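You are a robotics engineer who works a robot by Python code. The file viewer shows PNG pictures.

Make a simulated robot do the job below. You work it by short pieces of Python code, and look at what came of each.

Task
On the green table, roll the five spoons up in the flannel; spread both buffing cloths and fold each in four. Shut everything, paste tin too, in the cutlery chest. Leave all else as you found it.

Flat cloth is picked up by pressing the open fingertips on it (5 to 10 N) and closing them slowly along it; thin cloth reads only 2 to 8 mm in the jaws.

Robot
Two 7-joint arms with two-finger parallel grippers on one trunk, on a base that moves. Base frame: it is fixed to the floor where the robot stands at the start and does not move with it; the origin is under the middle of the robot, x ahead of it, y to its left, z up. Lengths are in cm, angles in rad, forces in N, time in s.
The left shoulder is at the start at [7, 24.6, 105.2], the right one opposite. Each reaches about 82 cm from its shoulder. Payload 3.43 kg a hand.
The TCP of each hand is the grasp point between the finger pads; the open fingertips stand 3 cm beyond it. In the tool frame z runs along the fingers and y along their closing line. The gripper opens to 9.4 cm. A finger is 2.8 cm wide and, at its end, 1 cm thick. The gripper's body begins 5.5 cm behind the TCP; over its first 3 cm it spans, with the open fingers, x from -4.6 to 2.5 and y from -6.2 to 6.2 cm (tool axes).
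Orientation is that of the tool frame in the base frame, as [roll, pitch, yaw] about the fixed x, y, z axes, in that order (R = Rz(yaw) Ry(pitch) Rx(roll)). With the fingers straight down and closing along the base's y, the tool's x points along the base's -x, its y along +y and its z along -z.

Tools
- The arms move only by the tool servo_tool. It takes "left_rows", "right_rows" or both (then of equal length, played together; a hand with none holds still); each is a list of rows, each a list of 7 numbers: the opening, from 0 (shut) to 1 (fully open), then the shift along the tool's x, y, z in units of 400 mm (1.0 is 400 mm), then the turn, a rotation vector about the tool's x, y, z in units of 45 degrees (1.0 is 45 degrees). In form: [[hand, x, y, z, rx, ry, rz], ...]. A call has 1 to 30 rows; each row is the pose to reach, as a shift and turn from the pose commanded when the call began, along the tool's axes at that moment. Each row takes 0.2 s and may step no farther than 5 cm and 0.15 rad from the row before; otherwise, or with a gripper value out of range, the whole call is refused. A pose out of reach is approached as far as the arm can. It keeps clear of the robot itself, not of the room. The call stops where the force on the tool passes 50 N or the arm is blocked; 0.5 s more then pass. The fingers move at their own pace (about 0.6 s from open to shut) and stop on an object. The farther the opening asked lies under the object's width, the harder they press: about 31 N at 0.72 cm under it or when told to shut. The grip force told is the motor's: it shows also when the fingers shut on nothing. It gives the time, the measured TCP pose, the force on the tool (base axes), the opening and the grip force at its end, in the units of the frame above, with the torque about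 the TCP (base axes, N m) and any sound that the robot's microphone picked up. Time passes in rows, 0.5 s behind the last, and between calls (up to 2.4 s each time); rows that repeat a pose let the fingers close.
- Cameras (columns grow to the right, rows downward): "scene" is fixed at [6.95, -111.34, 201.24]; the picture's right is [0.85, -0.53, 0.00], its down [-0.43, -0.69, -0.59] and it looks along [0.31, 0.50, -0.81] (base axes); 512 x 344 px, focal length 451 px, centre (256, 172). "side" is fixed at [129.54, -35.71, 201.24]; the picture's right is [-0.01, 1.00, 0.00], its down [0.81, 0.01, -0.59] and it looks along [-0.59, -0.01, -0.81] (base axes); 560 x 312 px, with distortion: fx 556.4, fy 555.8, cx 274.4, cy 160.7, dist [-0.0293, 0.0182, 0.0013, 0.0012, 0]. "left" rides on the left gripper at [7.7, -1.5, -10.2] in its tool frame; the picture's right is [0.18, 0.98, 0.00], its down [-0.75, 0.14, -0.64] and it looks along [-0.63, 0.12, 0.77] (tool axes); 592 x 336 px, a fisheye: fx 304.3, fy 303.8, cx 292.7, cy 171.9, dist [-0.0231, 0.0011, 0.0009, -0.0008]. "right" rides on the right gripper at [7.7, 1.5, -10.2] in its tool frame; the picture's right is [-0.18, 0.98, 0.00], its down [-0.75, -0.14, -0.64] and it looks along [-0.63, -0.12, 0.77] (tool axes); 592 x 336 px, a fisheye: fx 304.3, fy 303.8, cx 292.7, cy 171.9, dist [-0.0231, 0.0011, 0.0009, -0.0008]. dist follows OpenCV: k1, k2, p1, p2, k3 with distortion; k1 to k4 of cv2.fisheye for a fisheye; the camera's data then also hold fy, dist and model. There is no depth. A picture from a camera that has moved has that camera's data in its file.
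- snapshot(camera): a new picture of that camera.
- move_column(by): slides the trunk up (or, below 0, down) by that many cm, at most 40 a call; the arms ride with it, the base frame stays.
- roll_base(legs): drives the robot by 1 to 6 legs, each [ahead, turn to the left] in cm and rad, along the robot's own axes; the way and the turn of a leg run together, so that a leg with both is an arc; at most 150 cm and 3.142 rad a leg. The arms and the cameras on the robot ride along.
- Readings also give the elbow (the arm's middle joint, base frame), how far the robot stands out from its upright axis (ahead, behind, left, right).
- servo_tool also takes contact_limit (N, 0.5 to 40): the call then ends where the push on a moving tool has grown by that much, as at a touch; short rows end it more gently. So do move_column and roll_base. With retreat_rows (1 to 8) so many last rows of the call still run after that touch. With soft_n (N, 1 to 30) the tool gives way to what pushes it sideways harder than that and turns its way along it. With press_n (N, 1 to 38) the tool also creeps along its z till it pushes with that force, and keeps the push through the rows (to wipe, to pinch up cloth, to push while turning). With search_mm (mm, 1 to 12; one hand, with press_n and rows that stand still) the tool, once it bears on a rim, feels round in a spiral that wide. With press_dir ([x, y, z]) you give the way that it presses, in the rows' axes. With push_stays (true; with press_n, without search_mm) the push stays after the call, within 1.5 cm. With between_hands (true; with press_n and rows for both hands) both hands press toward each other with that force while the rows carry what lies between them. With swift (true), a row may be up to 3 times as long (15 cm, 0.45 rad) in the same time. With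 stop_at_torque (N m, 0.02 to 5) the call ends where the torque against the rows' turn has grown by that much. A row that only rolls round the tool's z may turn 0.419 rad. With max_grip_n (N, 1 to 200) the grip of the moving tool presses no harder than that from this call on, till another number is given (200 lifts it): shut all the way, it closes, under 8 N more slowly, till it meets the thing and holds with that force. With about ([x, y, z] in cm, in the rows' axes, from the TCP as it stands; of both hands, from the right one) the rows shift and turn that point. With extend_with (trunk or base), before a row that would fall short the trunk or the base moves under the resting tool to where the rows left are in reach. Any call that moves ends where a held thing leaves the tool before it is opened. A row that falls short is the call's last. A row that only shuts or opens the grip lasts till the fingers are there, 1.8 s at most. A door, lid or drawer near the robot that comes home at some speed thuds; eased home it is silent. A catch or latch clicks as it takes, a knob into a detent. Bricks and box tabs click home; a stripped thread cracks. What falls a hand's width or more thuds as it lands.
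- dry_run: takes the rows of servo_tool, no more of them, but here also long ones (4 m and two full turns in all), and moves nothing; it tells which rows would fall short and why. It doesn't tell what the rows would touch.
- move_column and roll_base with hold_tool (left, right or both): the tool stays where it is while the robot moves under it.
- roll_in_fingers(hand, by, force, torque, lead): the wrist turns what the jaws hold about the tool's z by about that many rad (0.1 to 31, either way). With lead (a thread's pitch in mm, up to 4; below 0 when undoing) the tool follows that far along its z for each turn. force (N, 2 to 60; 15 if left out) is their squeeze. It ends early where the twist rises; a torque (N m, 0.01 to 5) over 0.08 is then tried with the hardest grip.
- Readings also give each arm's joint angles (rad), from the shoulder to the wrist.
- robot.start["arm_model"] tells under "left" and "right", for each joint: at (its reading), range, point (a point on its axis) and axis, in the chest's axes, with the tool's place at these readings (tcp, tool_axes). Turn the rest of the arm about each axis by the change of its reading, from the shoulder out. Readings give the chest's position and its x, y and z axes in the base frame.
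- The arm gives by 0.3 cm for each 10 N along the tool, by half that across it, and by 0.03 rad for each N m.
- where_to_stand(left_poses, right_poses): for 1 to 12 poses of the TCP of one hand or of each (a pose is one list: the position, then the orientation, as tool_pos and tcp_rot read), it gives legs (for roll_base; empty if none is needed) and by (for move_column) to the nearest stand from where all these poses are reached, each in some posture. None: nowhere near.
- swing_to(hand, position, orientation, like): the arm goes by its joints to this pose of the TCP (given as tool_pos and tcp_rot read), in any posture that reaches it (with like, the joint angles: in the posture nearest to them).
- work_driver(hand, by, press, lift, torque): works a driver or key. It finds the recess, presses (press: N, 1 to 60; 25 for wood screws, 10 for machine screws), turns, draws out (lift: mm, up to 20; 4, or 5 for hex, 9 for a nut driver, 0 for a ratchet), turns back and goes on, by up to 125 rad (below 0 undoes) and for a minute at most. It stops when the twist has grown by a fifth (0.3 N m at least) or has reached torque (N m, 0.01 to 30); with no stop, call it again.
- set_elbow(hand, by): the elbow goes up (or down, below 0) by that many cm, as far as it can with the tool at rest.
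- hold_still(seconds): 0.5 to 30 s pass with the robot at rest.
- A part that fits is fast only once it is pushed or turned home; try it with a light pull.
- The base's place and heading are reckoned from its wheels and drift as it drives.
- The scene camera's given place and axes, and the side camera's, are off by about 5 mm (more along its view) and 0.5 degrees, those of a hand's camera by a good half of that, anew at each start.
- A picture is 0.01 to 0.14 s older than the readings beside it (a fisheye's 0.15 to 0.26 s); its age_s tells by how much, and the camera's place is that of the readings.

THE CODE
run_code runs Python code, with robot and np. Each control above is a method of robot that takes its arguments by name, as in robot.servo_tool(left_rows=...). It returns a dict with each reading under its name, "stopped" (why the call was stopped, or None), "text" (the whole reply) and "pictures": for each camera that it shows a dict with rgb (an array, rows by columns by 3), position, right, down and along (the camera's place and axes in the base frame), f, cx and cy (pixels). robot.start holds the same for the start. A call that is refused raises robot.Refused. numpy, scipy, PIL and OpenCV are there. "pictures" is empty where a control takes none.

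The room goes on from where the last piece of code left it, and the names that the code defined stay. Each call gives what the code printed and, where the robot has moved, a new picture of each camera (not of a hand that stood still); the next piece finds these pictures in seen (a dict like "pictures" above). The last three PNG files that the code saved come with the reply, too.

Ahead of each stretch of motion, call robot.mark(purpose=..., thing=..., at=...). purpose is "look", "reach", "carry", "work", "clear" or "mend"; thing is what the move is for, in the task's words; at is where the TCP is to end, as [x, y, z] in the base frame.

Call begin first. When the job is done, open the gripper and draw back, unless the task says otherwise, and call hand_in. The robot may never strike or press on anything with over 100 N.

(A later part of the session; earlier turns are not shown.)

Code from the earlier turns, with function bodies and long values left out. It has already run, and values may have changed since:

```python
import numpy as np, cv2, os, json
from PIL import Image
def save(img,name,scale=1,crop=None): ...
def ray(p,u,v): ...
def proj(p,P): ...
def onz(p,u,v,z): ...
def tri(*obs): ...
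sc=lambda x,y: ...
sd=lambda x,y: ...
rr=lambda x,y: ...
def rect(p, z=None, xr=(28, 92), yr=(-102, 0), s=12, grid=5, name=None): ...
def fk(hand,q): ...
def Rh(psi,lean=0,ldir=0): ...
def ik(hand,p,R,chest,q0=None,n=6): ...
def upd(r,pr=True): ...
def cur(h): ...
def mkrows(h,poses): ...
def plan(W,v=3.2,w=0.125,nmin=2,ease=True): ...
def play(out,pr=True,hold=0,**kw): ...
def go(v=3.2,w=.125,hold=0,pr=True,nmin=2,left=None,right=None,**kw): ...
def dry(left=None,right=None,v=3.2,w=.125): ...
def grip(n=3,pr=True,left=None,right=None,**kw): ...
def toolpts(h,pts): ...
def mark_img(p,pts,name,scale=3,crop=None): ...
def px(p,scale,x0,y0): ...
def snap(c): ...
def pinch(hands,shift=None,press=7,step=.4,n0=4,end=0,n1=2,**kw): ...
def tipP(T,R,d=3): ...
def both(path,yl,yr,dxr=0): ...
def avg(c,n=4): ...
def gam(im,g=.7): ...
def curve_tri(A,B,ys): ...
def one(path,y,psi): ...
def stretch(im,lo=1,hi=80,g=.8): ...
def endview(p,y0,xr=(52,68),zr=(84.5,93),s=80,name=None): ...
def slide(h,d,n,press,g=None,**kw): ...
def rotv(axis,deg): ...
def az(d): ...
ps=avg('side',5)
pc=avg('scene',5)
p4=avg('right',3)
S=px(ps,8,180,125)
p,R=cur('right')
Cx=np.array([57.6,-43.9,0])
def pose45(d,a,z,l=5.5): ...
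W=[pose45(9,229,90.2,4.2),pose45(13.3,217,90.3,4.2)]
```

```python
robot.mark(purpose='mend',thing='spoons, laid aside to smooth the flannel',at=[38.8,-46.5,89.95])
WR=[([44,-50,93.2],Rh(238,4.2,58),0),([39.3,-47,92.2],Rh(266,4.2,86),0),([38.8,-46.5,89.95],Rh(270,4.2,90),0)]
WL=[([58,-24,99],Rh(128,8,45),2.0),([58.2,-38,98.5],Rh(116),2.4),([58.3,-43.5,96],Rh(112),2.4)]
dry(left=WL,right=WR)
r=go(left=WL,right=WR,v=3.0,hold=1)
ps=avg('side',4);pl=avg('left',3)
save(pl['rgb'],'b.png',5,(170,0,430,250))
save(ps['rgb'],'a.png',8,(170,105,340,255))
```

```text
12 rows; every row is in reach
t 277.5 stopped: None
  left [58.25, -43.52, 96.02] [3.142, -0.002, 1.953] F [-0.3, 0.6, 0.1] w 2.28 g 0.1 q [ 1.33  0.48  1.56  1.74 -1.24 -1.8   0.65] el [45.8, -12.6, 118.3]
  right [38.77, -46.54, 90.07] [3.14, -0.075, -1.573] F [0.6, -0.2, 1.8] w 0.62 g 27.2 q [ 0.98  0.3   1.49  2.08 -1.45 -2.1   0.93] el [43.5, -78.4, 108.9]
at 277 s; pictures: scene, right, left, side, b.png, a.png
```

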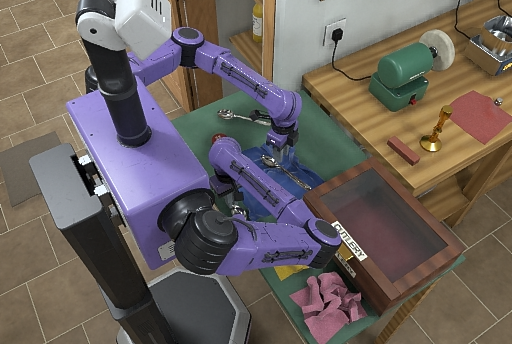

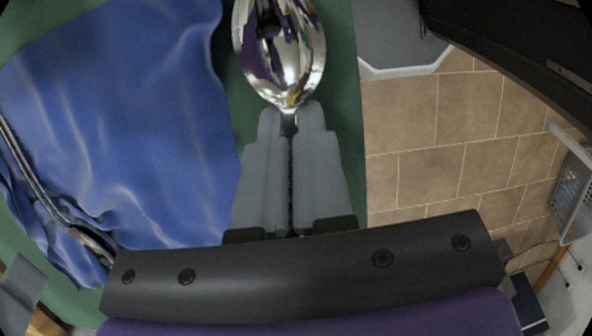

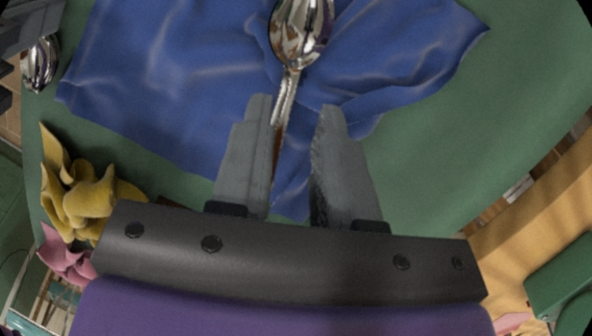

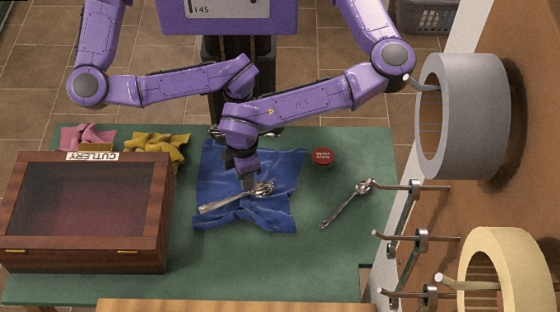

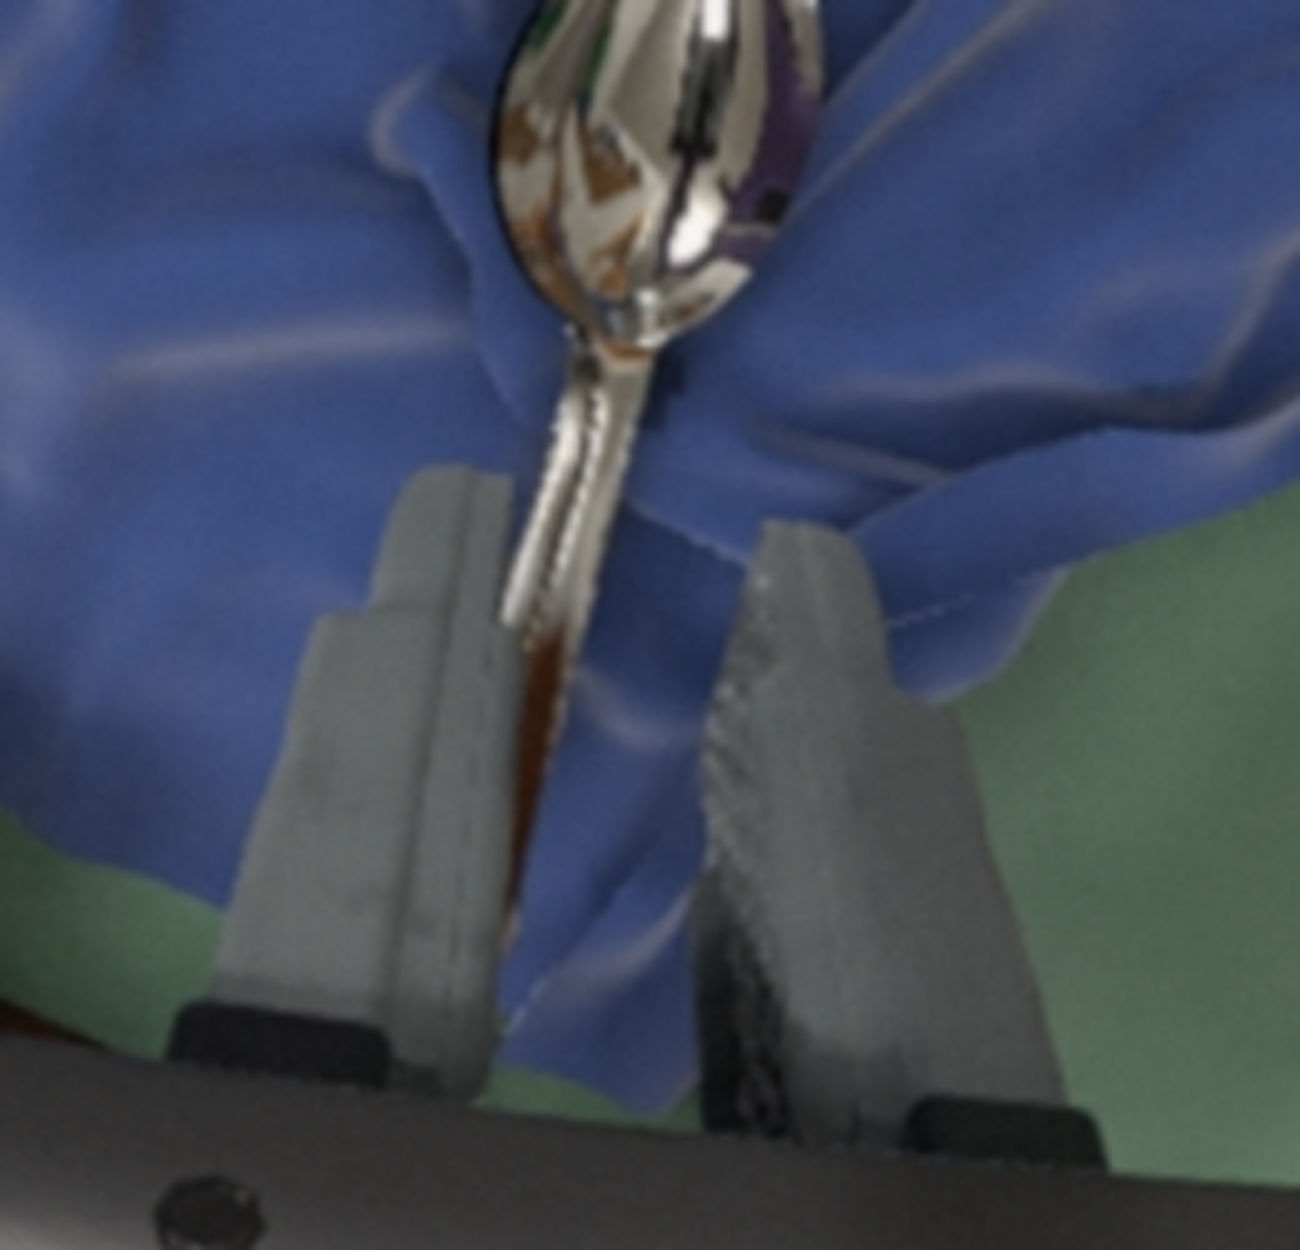

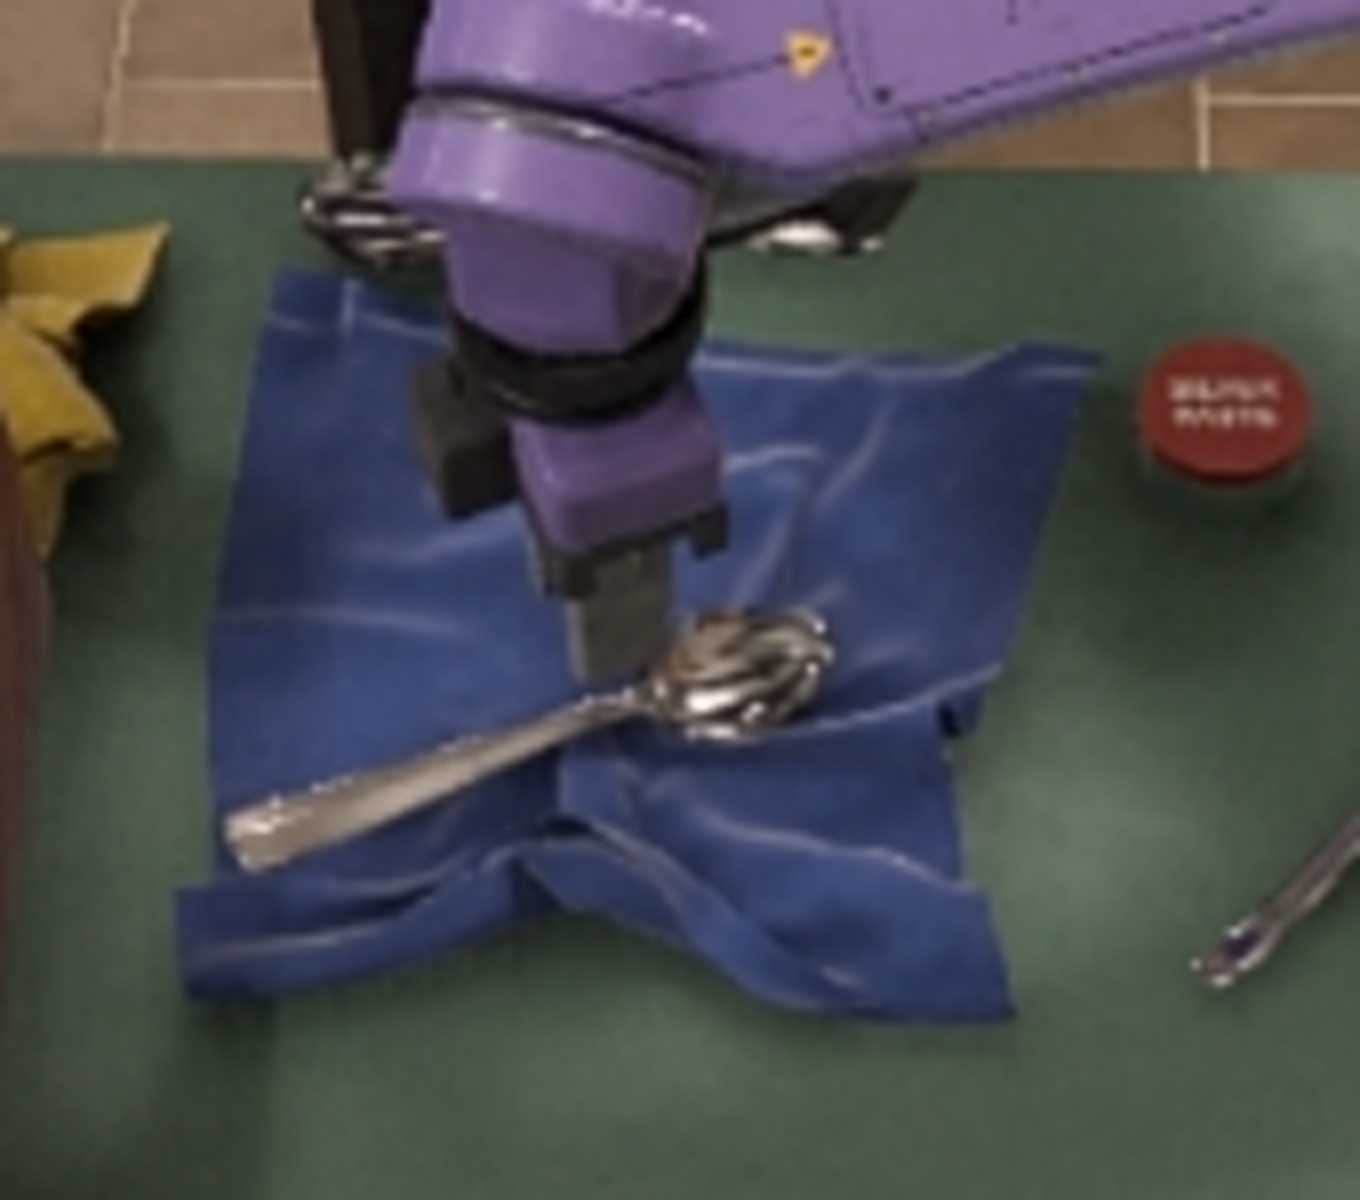

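```python
pc=avg('scene',5)
S=px(ps,8,170,105);L=px(pl,5,170,0)
print('neck',tri(L(622,358),S(645,700)))
im=rect(pl,z=88.3,xr=(52,66),yr=(-55,-35),s=50,grid=1,name='a.png')
save(pc['rgb'],'b.png',10,(205,95,325,205))
for z in (86.7,87.3):print('ends',onz(*S(228,825),z).round(2),onz(*S(245,860),z).round(2))
print('S1 end',onz(*S(1205,975),86.6).round(2))
```

```text
neck (array([ 57.6 , -42.48,  88.88]), [0.09, 0.09])
ends [ 60.79 -55.02  86.7 ] [ 62.  -54.4  86.7]
ends [ 61.15 -54.92  87.3 ] [ 62.35 -54.3   87.3 ]
S1 end [ 65.41 -25.92  86.6 ]
at 277 s; pictures: a.png, b.png
```

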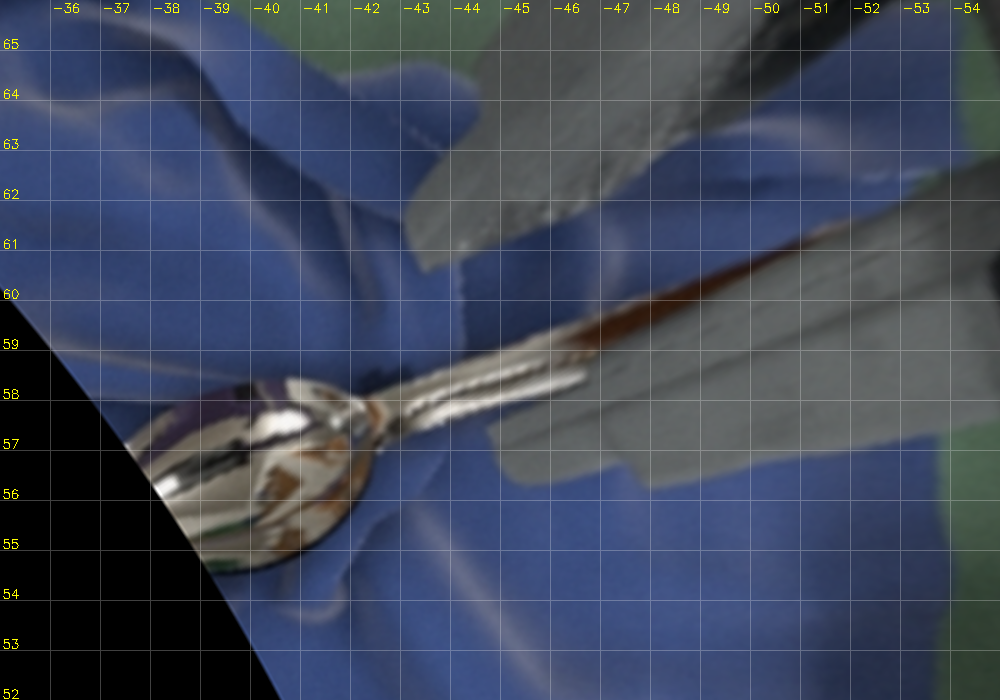

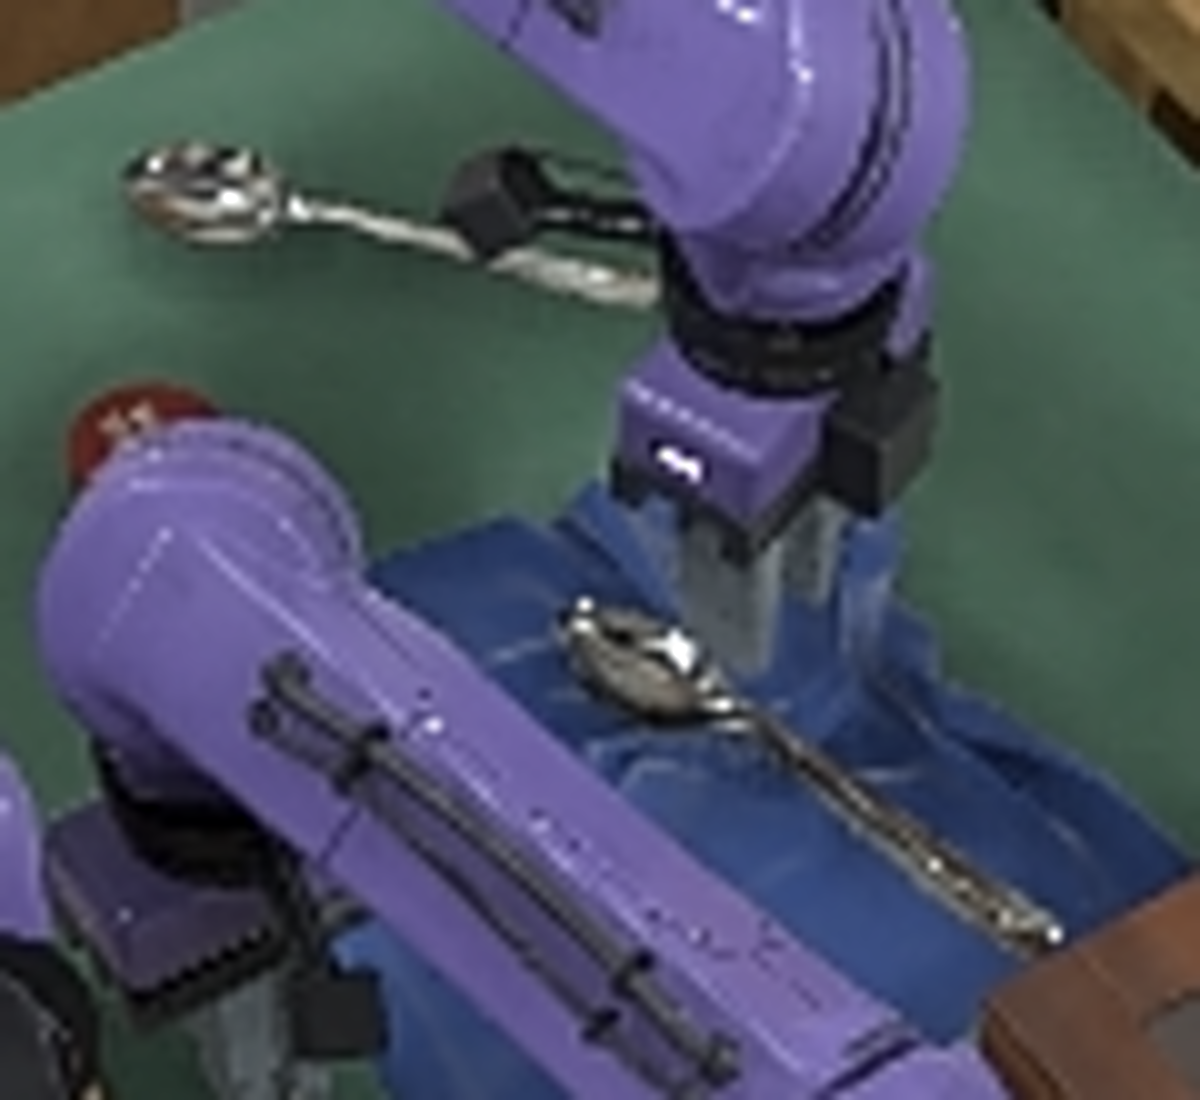

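```python
C=px(pc,10,205,95)
n1=onz(*C(292,207),87.9);t1=onz(*C(125,180),87.3);e1=onz(*S(1208,975),86.6)
n1s=onz(ps,200+1090/7,125+480/7,87.9)
print(n1,n1s,t1,e1,np.degrees(np.arctan2(*(n1s-e1)[[1,0]])))
grip(2,right=2.2,pr=False)
WR=[([38.8,-46.5,93.5],None,2.2),([40.5,-50.5,96.5],Rh(270),3.0)]
WL=[([58.2,-44.45,92.5],Rh(108),2.3),([58.2,-44.5,90.2],Rh(108),2.3)]
r=go(left=WL,right=WR,v=1.6,hold=1)
r=grip(4,left=0,max_grip_n=25)
```

```text
[ 56.48327136 -17.34269758  87.9       ] [ 56.98409069 -17.15936317  87.9       ] [ 52.49413355 -12.7109011   87.3       ] [ 65.41259265 -25.83373905  86.6       ] 134.17636273052412
t 280.3 stopped: None
  left [58.23, -44.5, 90.18] [3.138, 0.004, 1.885] F [-0.2, 0.3, 0.5] w 2.28 g 0.1 q [ 1.22  0.42  1.53  1.66 -1.4  -1.7   0.52] el [45.3, -14.0, 115.2]
  right [40.48, -50.43, 96.56] [3.14, -0.003, -1.571] F [0.2, 1.0, 0.2] w 2.92 g 0.0 q [ 1.09  0.49  1.62  2.28 -1.29 -2.11  0.9 ] el [43.8, -83.6, 112.5]
t 281.6 stopped: None
  left [58.25, -44.49, 90.16] [3.138, 0.004, 1.885] F [-0.2, 0.2, 0.4] w 0.57 g 28.9 q [ 1.22  0.42  1.53  1.66 -1.4  -1.7   0.52] el [45.3, -14.0, 115.2]
  right [40.5, -50.44, 96.54] [3.14, -0.005, -1.571] F [0.0, 1.0, 0.4] w 2.92 g 0.1 q [ 1.09  0.49  1.62  2.28 -1.29 -2.11  0.9 ] el [43.8, -83.6, 112.5]
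at 282 s; pictures: scene, right, left, side
```

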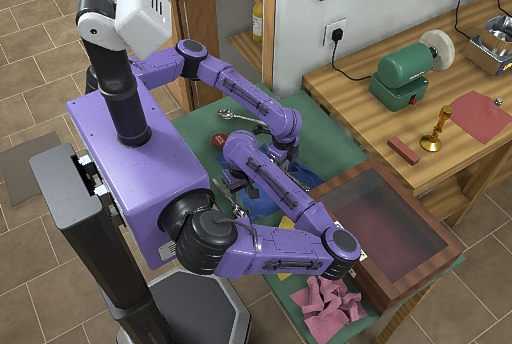

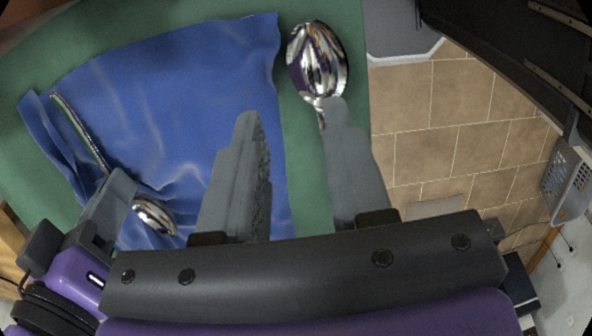

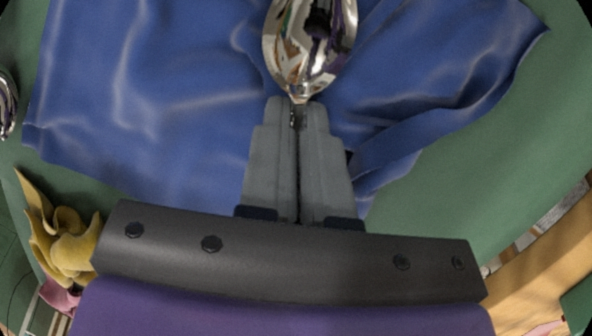

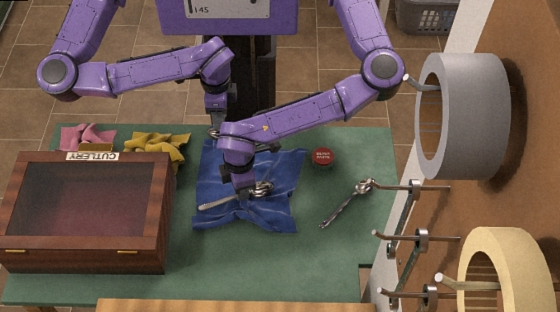

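```python
WL=[([58.2,-44.3,93.0],Rh(108),0),([56.5,-33,95],Rh(120),0),([56.0,-21.3,93.6],Rh(134),0)]
r=go(left=WL,v=3.0,hold=1)
pl=avg('left',3);ps=avg('side',4)
im=rect(pl,z=87.8,xr=(50,68),yr=(-28,-10),s=50,grid=1,name='a.png')
im=rect(ps,xr=(34,76),yr=(-62,-20),s=25,grid=2,name='b.png')
```

```text
t 284.3 stopped: None
  left [55.95, -21.31, 93.64] [-3.14, -0.002, 2.34] F [-0.3, -0.1, -0.9] w 0.57 g 29.3 q [ 1.26  1.15  1.56  2.02 -1.33 -1.63  0.57] el [33.1, 2.0, 120.3]
  right [40.52, -50.43, 96.54] [3.14, -0.007, -1.571] F [0.3, 1.2, 0.2] w 2.92 g 0.0 q [ 1.09  0.5   1.62  2.28 -1.29 -2.11  0.9 ] el [43.8, -83.6, 112.5]
at 284 s; pictures: scene, left, side, a.png, b.png
```

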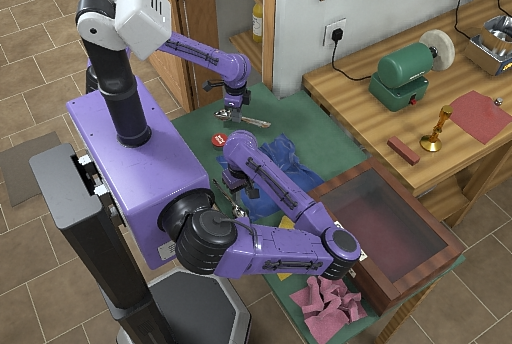

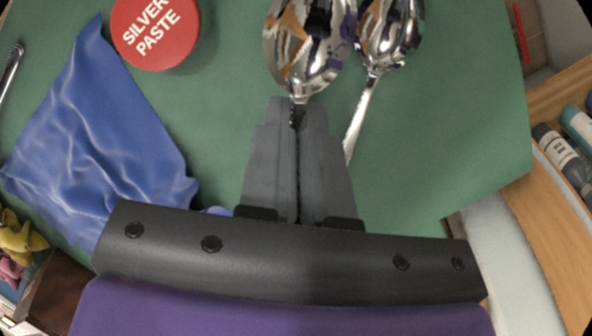

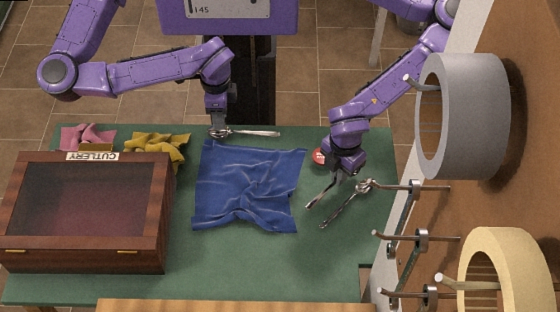

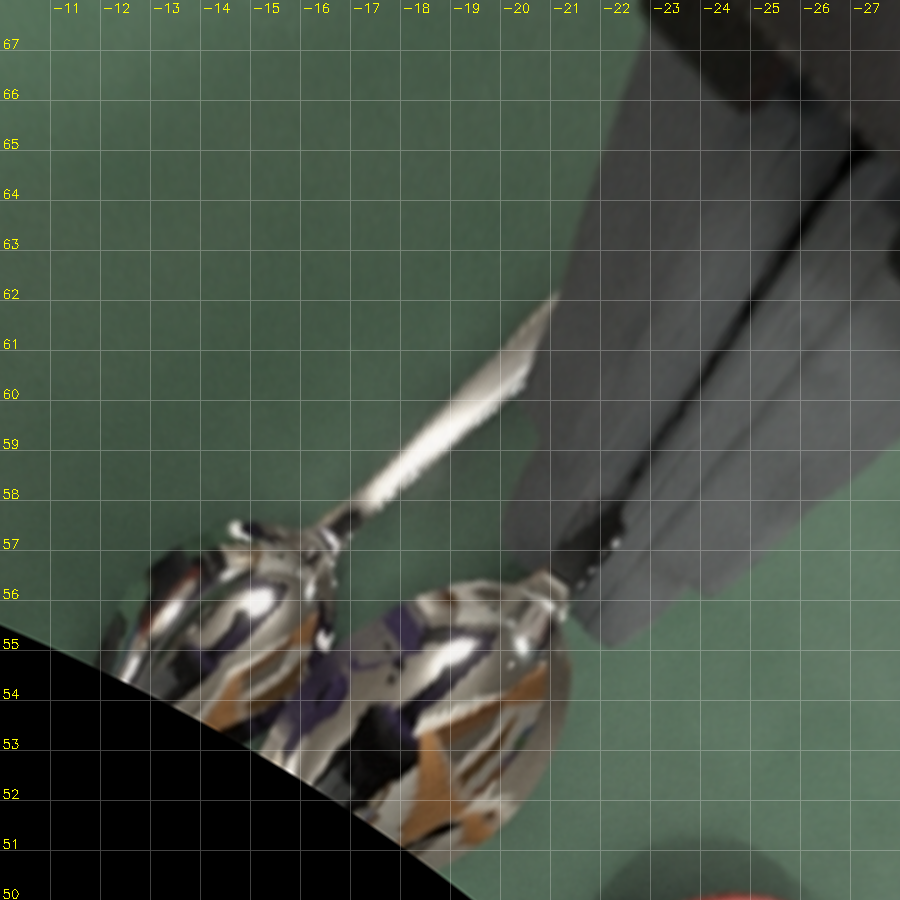

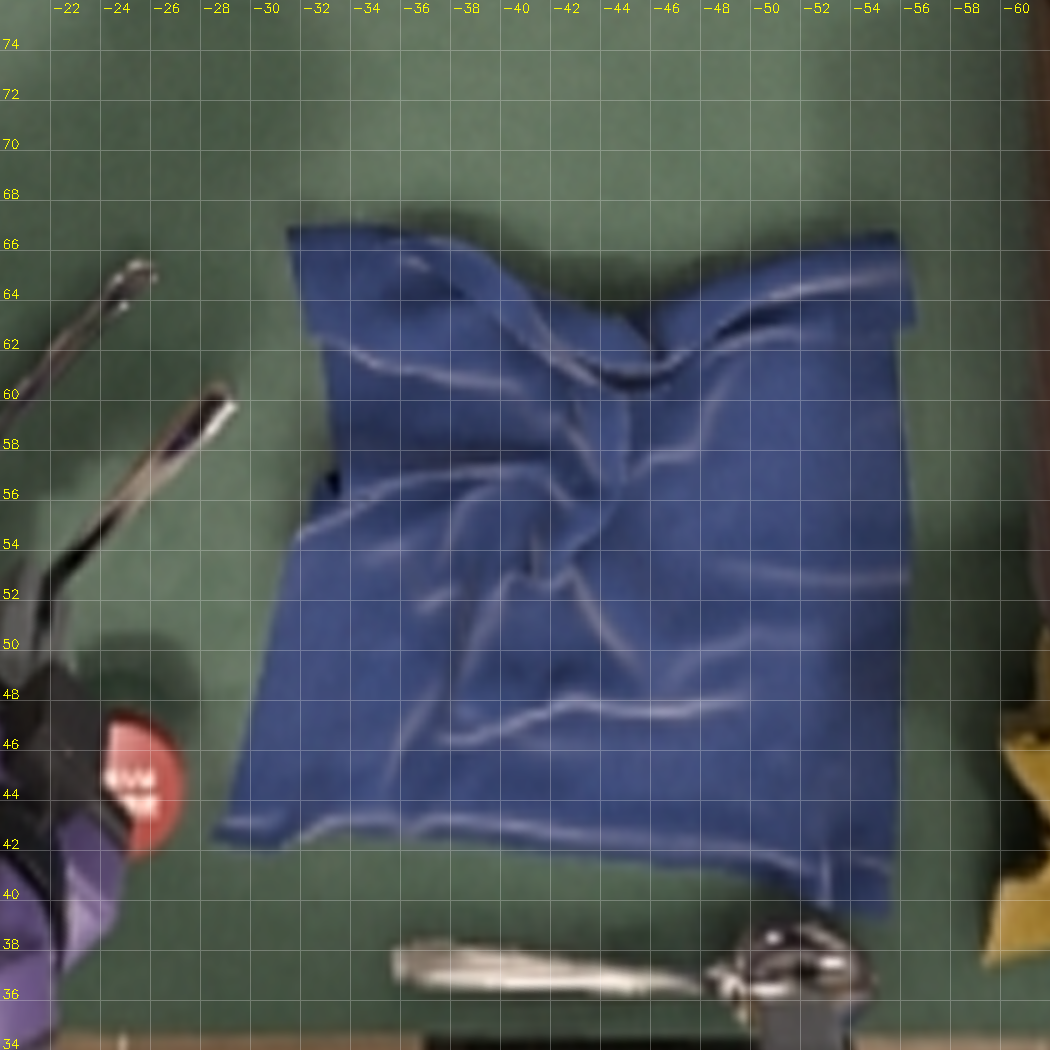

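```python
p,R=cur('left')
o,d=ray(pl,298.5,100.5)
for z in (91.5,91.9,92.3): print(z,R.T@(onz(pl,298.5,100.5,z)-p))
off=R.T@(onz(pl,298.5,100.5,91.9)-p)
T=np.array([57.2,-16.6,0])-Rh(134)@np.array([off[0],0,0]);print(T)
r=go(left=[([T[0]-.3,T[1]-.3,92.8],Rh(134),0),([T[0],T[1],91.6],Rh(134),0)],v=1.6)
r=go(left=[([T[0],T[1],90.4],Rh(134),0)],v=.4,contact_limit=3)
save(snap('side')['rgb'],'a.png',10,(290,130,400,240))
save(snap('left')['rgb'],'b.png',4,(170,0,430,250))
```

```text
91.5 [ 1.78066956 -0.04920495  2.14364671]
91.9 [ 1.97463346 -0.09457658  1.74410559]
92.3 [ 2.16859737 -0.13994821  1.34456447]
[ 58.57169566 -18.02043244   0.        ]
t 285.8 stopped: None
  left [58.56, -18.0, 91.6] [-3.14, -0.002, 2.34] F [-0.6, -0.3, -0.7] w 0.57 g 29.7 q [ 1.19  1.14  1.6   1.87 -1.35 -1.58  0.42] el [33.0, 1.9, 119.6]
  right [40.54, -50.44, 96.53] [3.14, -0.007, -1.571] F [0.0, 1.0, 0.0] w 2.92 g 0.0 q [ 1.09  0.5   1.62  2.28 -1.29 -2.11  0.9 ] el [43.8, -83.6, 112.5]
t 287.5 stopped: stopped in row 5 (left hand): the force on the tool changed by as much as was asked; the commanded pose now lies on the row's line, as far along as the tool got
  left [58.6, -17.96, 90.68] [-3.14, -0.004, 2.34] F [-0.4, 0.1, 0.1] w 0.57 g 29.5 q [ 1.18  1.13  1.59  1.86 -1.37 -1.56  0.4 ] el [33.2, 1.7, 119.3]
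  right [40.52, -50.45, 96.53] [3.14, -0.005, -1.571] F [0.0, 0.9, 0.3] w 2.92 g 0.0 q [ 1.09  0.5   1.62  2.28 -1.29 -2.11  0.9 ] el [43.8, -83.6, 112.5]
t: 287.5
left_tool_pos: [58.6, -17.96, 90.68]
left_tcp_rot: [-3.14, -0.004, 2.34]
left_contact_force: [-0.4, 0.1, 0.1]
left_wrist_torque: [0.0, -0.06, 0.02]
left_gripper_width: 0.57
left_grip_force: 29.5
left_joint angles: [1.183, 1.134, 1.59, 1.855, -1.368, -1.555, 0.403]
left_elbow: [33.2, 1.7, 119.3]
right_tool_pos: [40.52, -50.45, 96.53]
right_tcp_rot: [3.14, -0.005, -1.571]
right_contact_forc
at 287 s; pictures: scene, left, side, a.png, b.png
```

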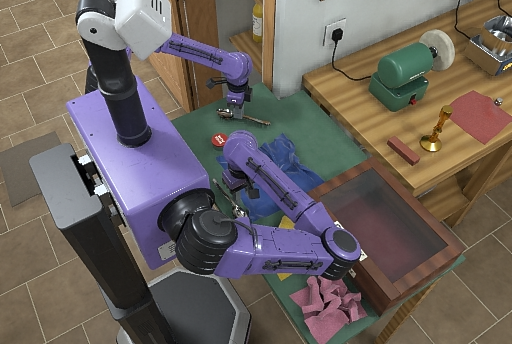

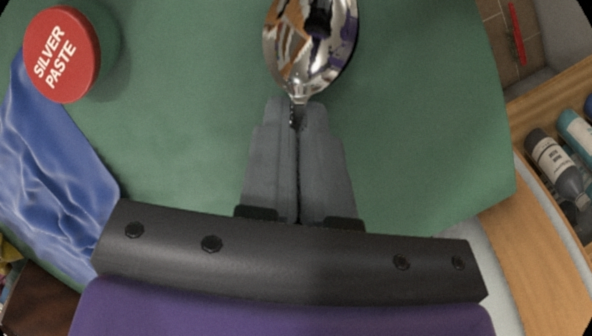

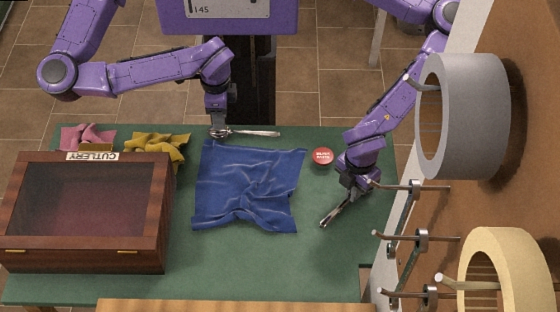

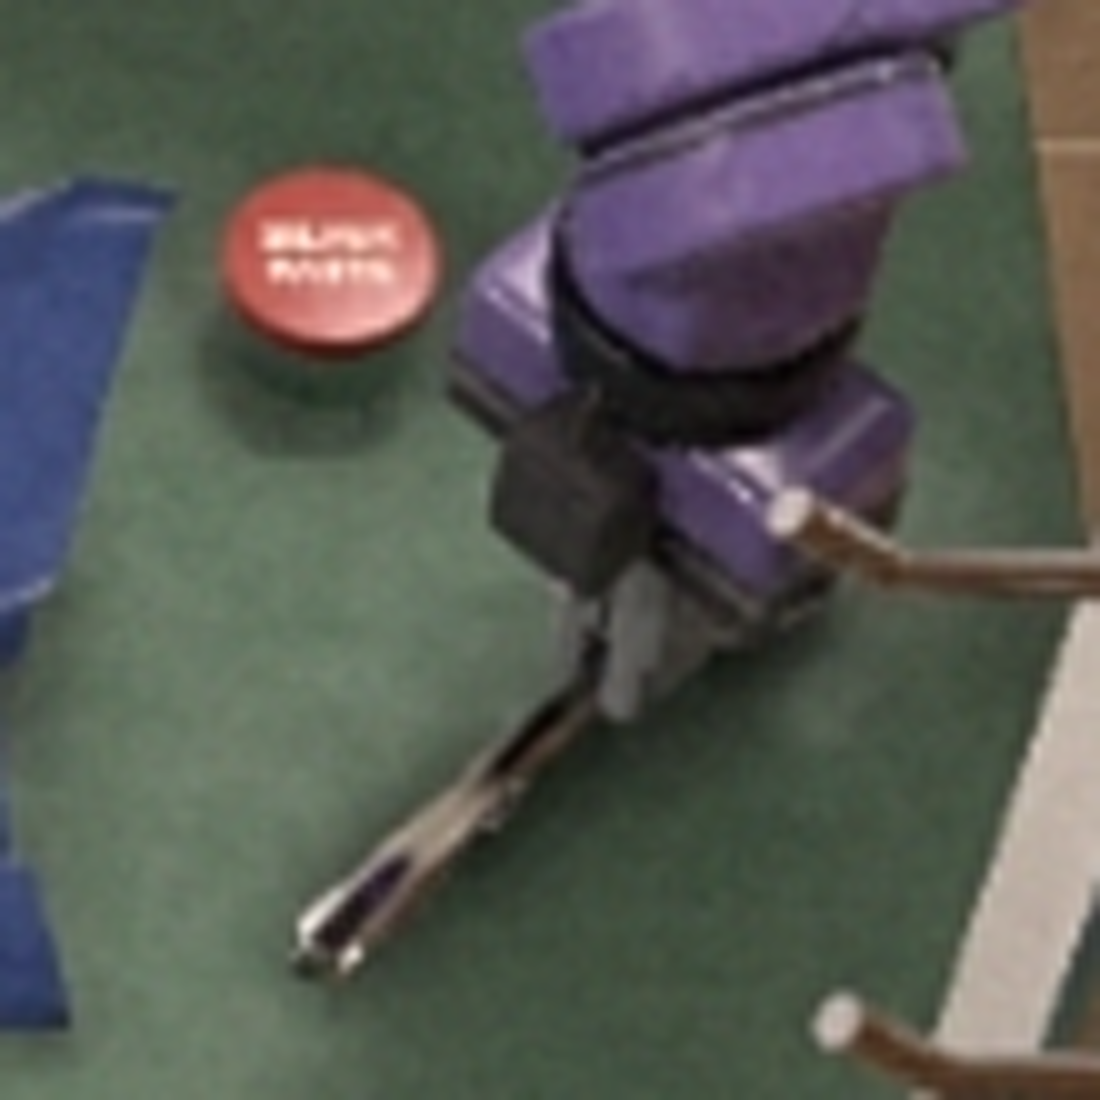

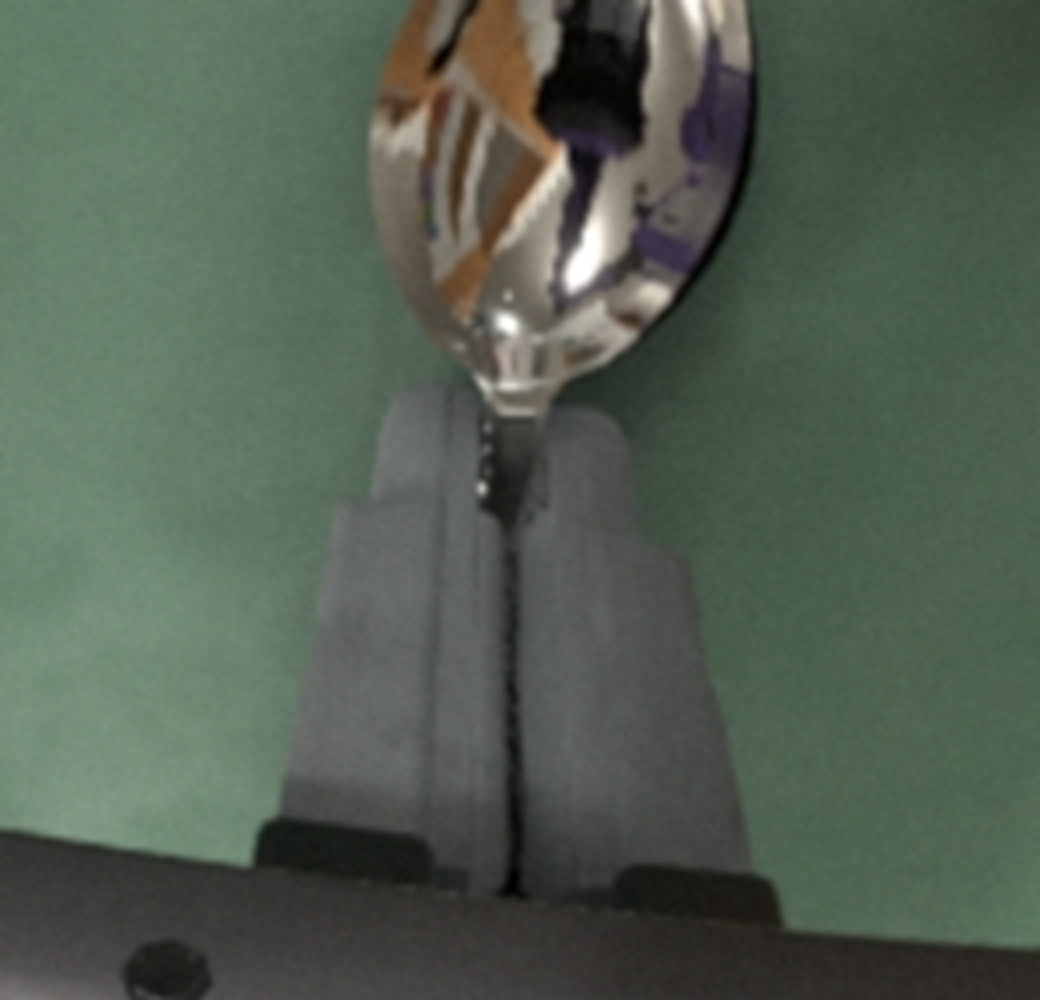

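```python
grip(2,left=2.0,pr=False)
robot.mark(purpose='mend',thing='flannel, to spread it flat again',at=[44.3,-30.6,89.1])
p,R=cur('left')
WL=[(p+[0,0,3.2],None,2.2),([51,-26,96],Rh(110),3.0),([44.6,-30.2,93.6],Rh(90),3.4)]
WR=[([41.2,-51,96.3],None,3.0),([42.6,-52.2,95.5],None,3.2),([43.9,-53.2,93.6],Rh(270),3.4)]
dry(left=WL,right=WR)
r=go(left=WL,right=WR,v=2.8,hold=1)
pl=avg('left',3);pr_=avg('right',3);ps=avg('side',3)
a=rect(pl,z=86.3,xr=(36,52),yr=(-38,-22),s=45,grid=1);b=rect(pr_,z=86.3,xr=(36,52),yr=(-61,-45),s=45,grid=1)
Image.fromarray(np.hstack([a,b])).save('a.png')
save(ps['rgb'],'b.png',10,(290,130,400,240))
```

```text
9 rows; every row is in reach
t 290.5 stopped: None
  left [44.51, -30.25, 93.63] [3.135, 0.0, 1.567] F [0.0, 0.8, -0.3] w 3.38 g 0.0 q [ 1.18  1.09  1.5   2.4  -1.48 -1.71  0.28] el [34.0, 1.1, 118.7]
  right [43.9, -53.21, 93.6] [3.142, 0.002, -1.569] F [0.0, 0.4, -0.1] w 3.22 g 0.1 q [ 0.99  0.61  1.66  2.22 -1.42 -2.03  0.68] el [41.3, -86.7, 111.3]
at 291 s; pictures: scene, right, left, side, a.png, b.png
```

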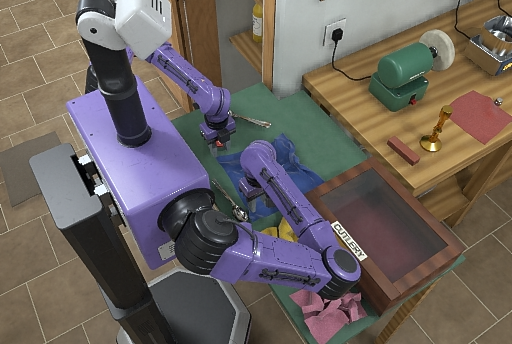

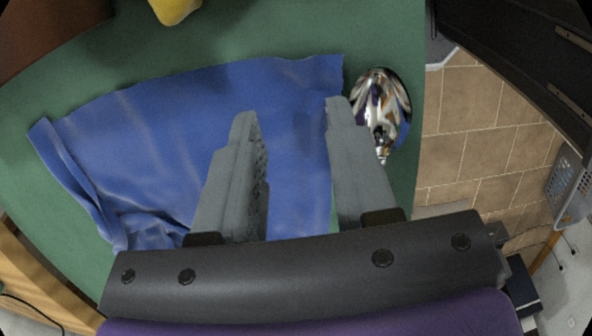

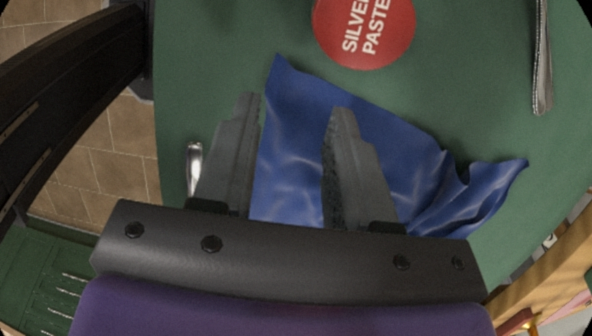

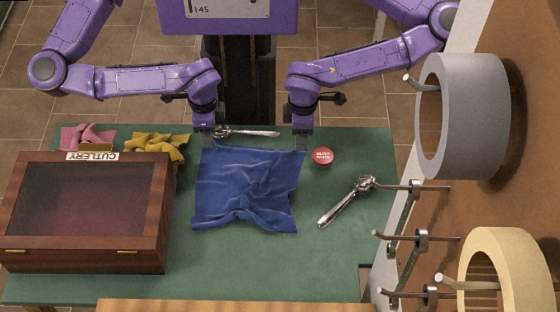

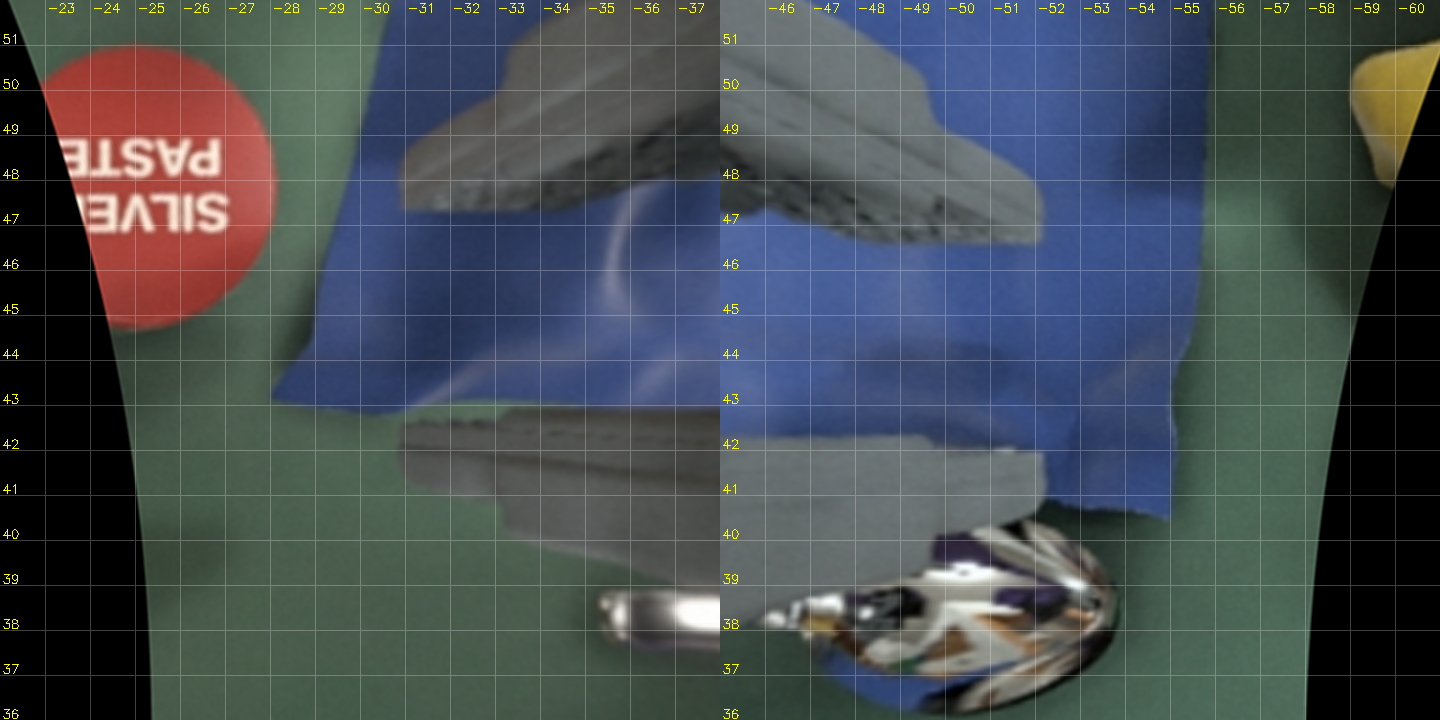

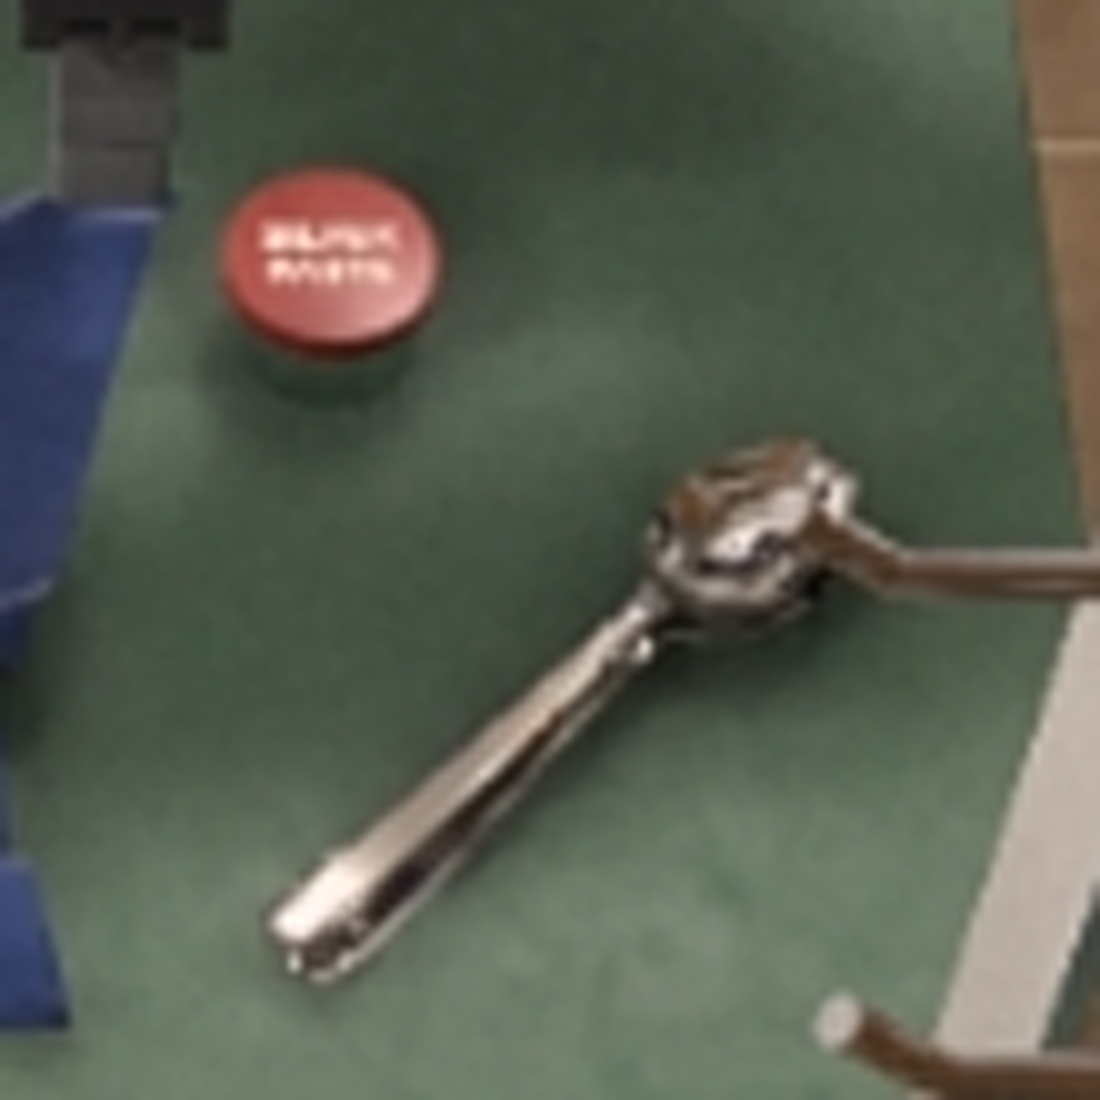

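```python
r=go(left=[([45.1,-30.55,89.55],Rh(90),3.4)],right=[([43.75,-53.4,89.55],Rh(270),3.25)],v=1.6,max_grip_n=200)
r=pinch(['left','right'],press=6)
```

```text
t 292.3 stopped: None
  left [45.14, -30.53, 89.49] [-3.138, 0.002, 1.574] F [-0.7, 0.1, 0.3] w 3.38 g 0.0 q [ 1.1   1.04  1.48  2.3  -1.6  -1.63  0.24] el [34.5, 0.2, 116.8]
  right [43.74, -53.45, 89.56] [3.142, 0.002, -1.571] F [0.4, 0.5, 0.8] w 3.22 g 0.1 q [ 0.9   0.62  1.64  2.17 -1.57 -1.96  0.59] el [39.9, -86.8, 109.3]
t 301.4 stopped: None
  left [45.06, -30.6, 89.07] [-3.14, 0.003, 1.571] F [-0.2, -0.5, 4.9] w 0.23 g 17.2 q [ 1.1   1.04  1.46  2.29 -1.62 -1.61  0.23] el [34.6, 0.2, 116.7]
  right [43.72, -53.38, 89.12] [3.138, 0.004, -1.574] F [-0.5, 0.4, 7.4] w 0.23 g 14.9 q [ 0.9   0.61  1.62  2.15 -1.58 -1.93  0.58] el [39.9, -86.7, 109.3]
at 301 s; pictures: scene, right, left, side
```

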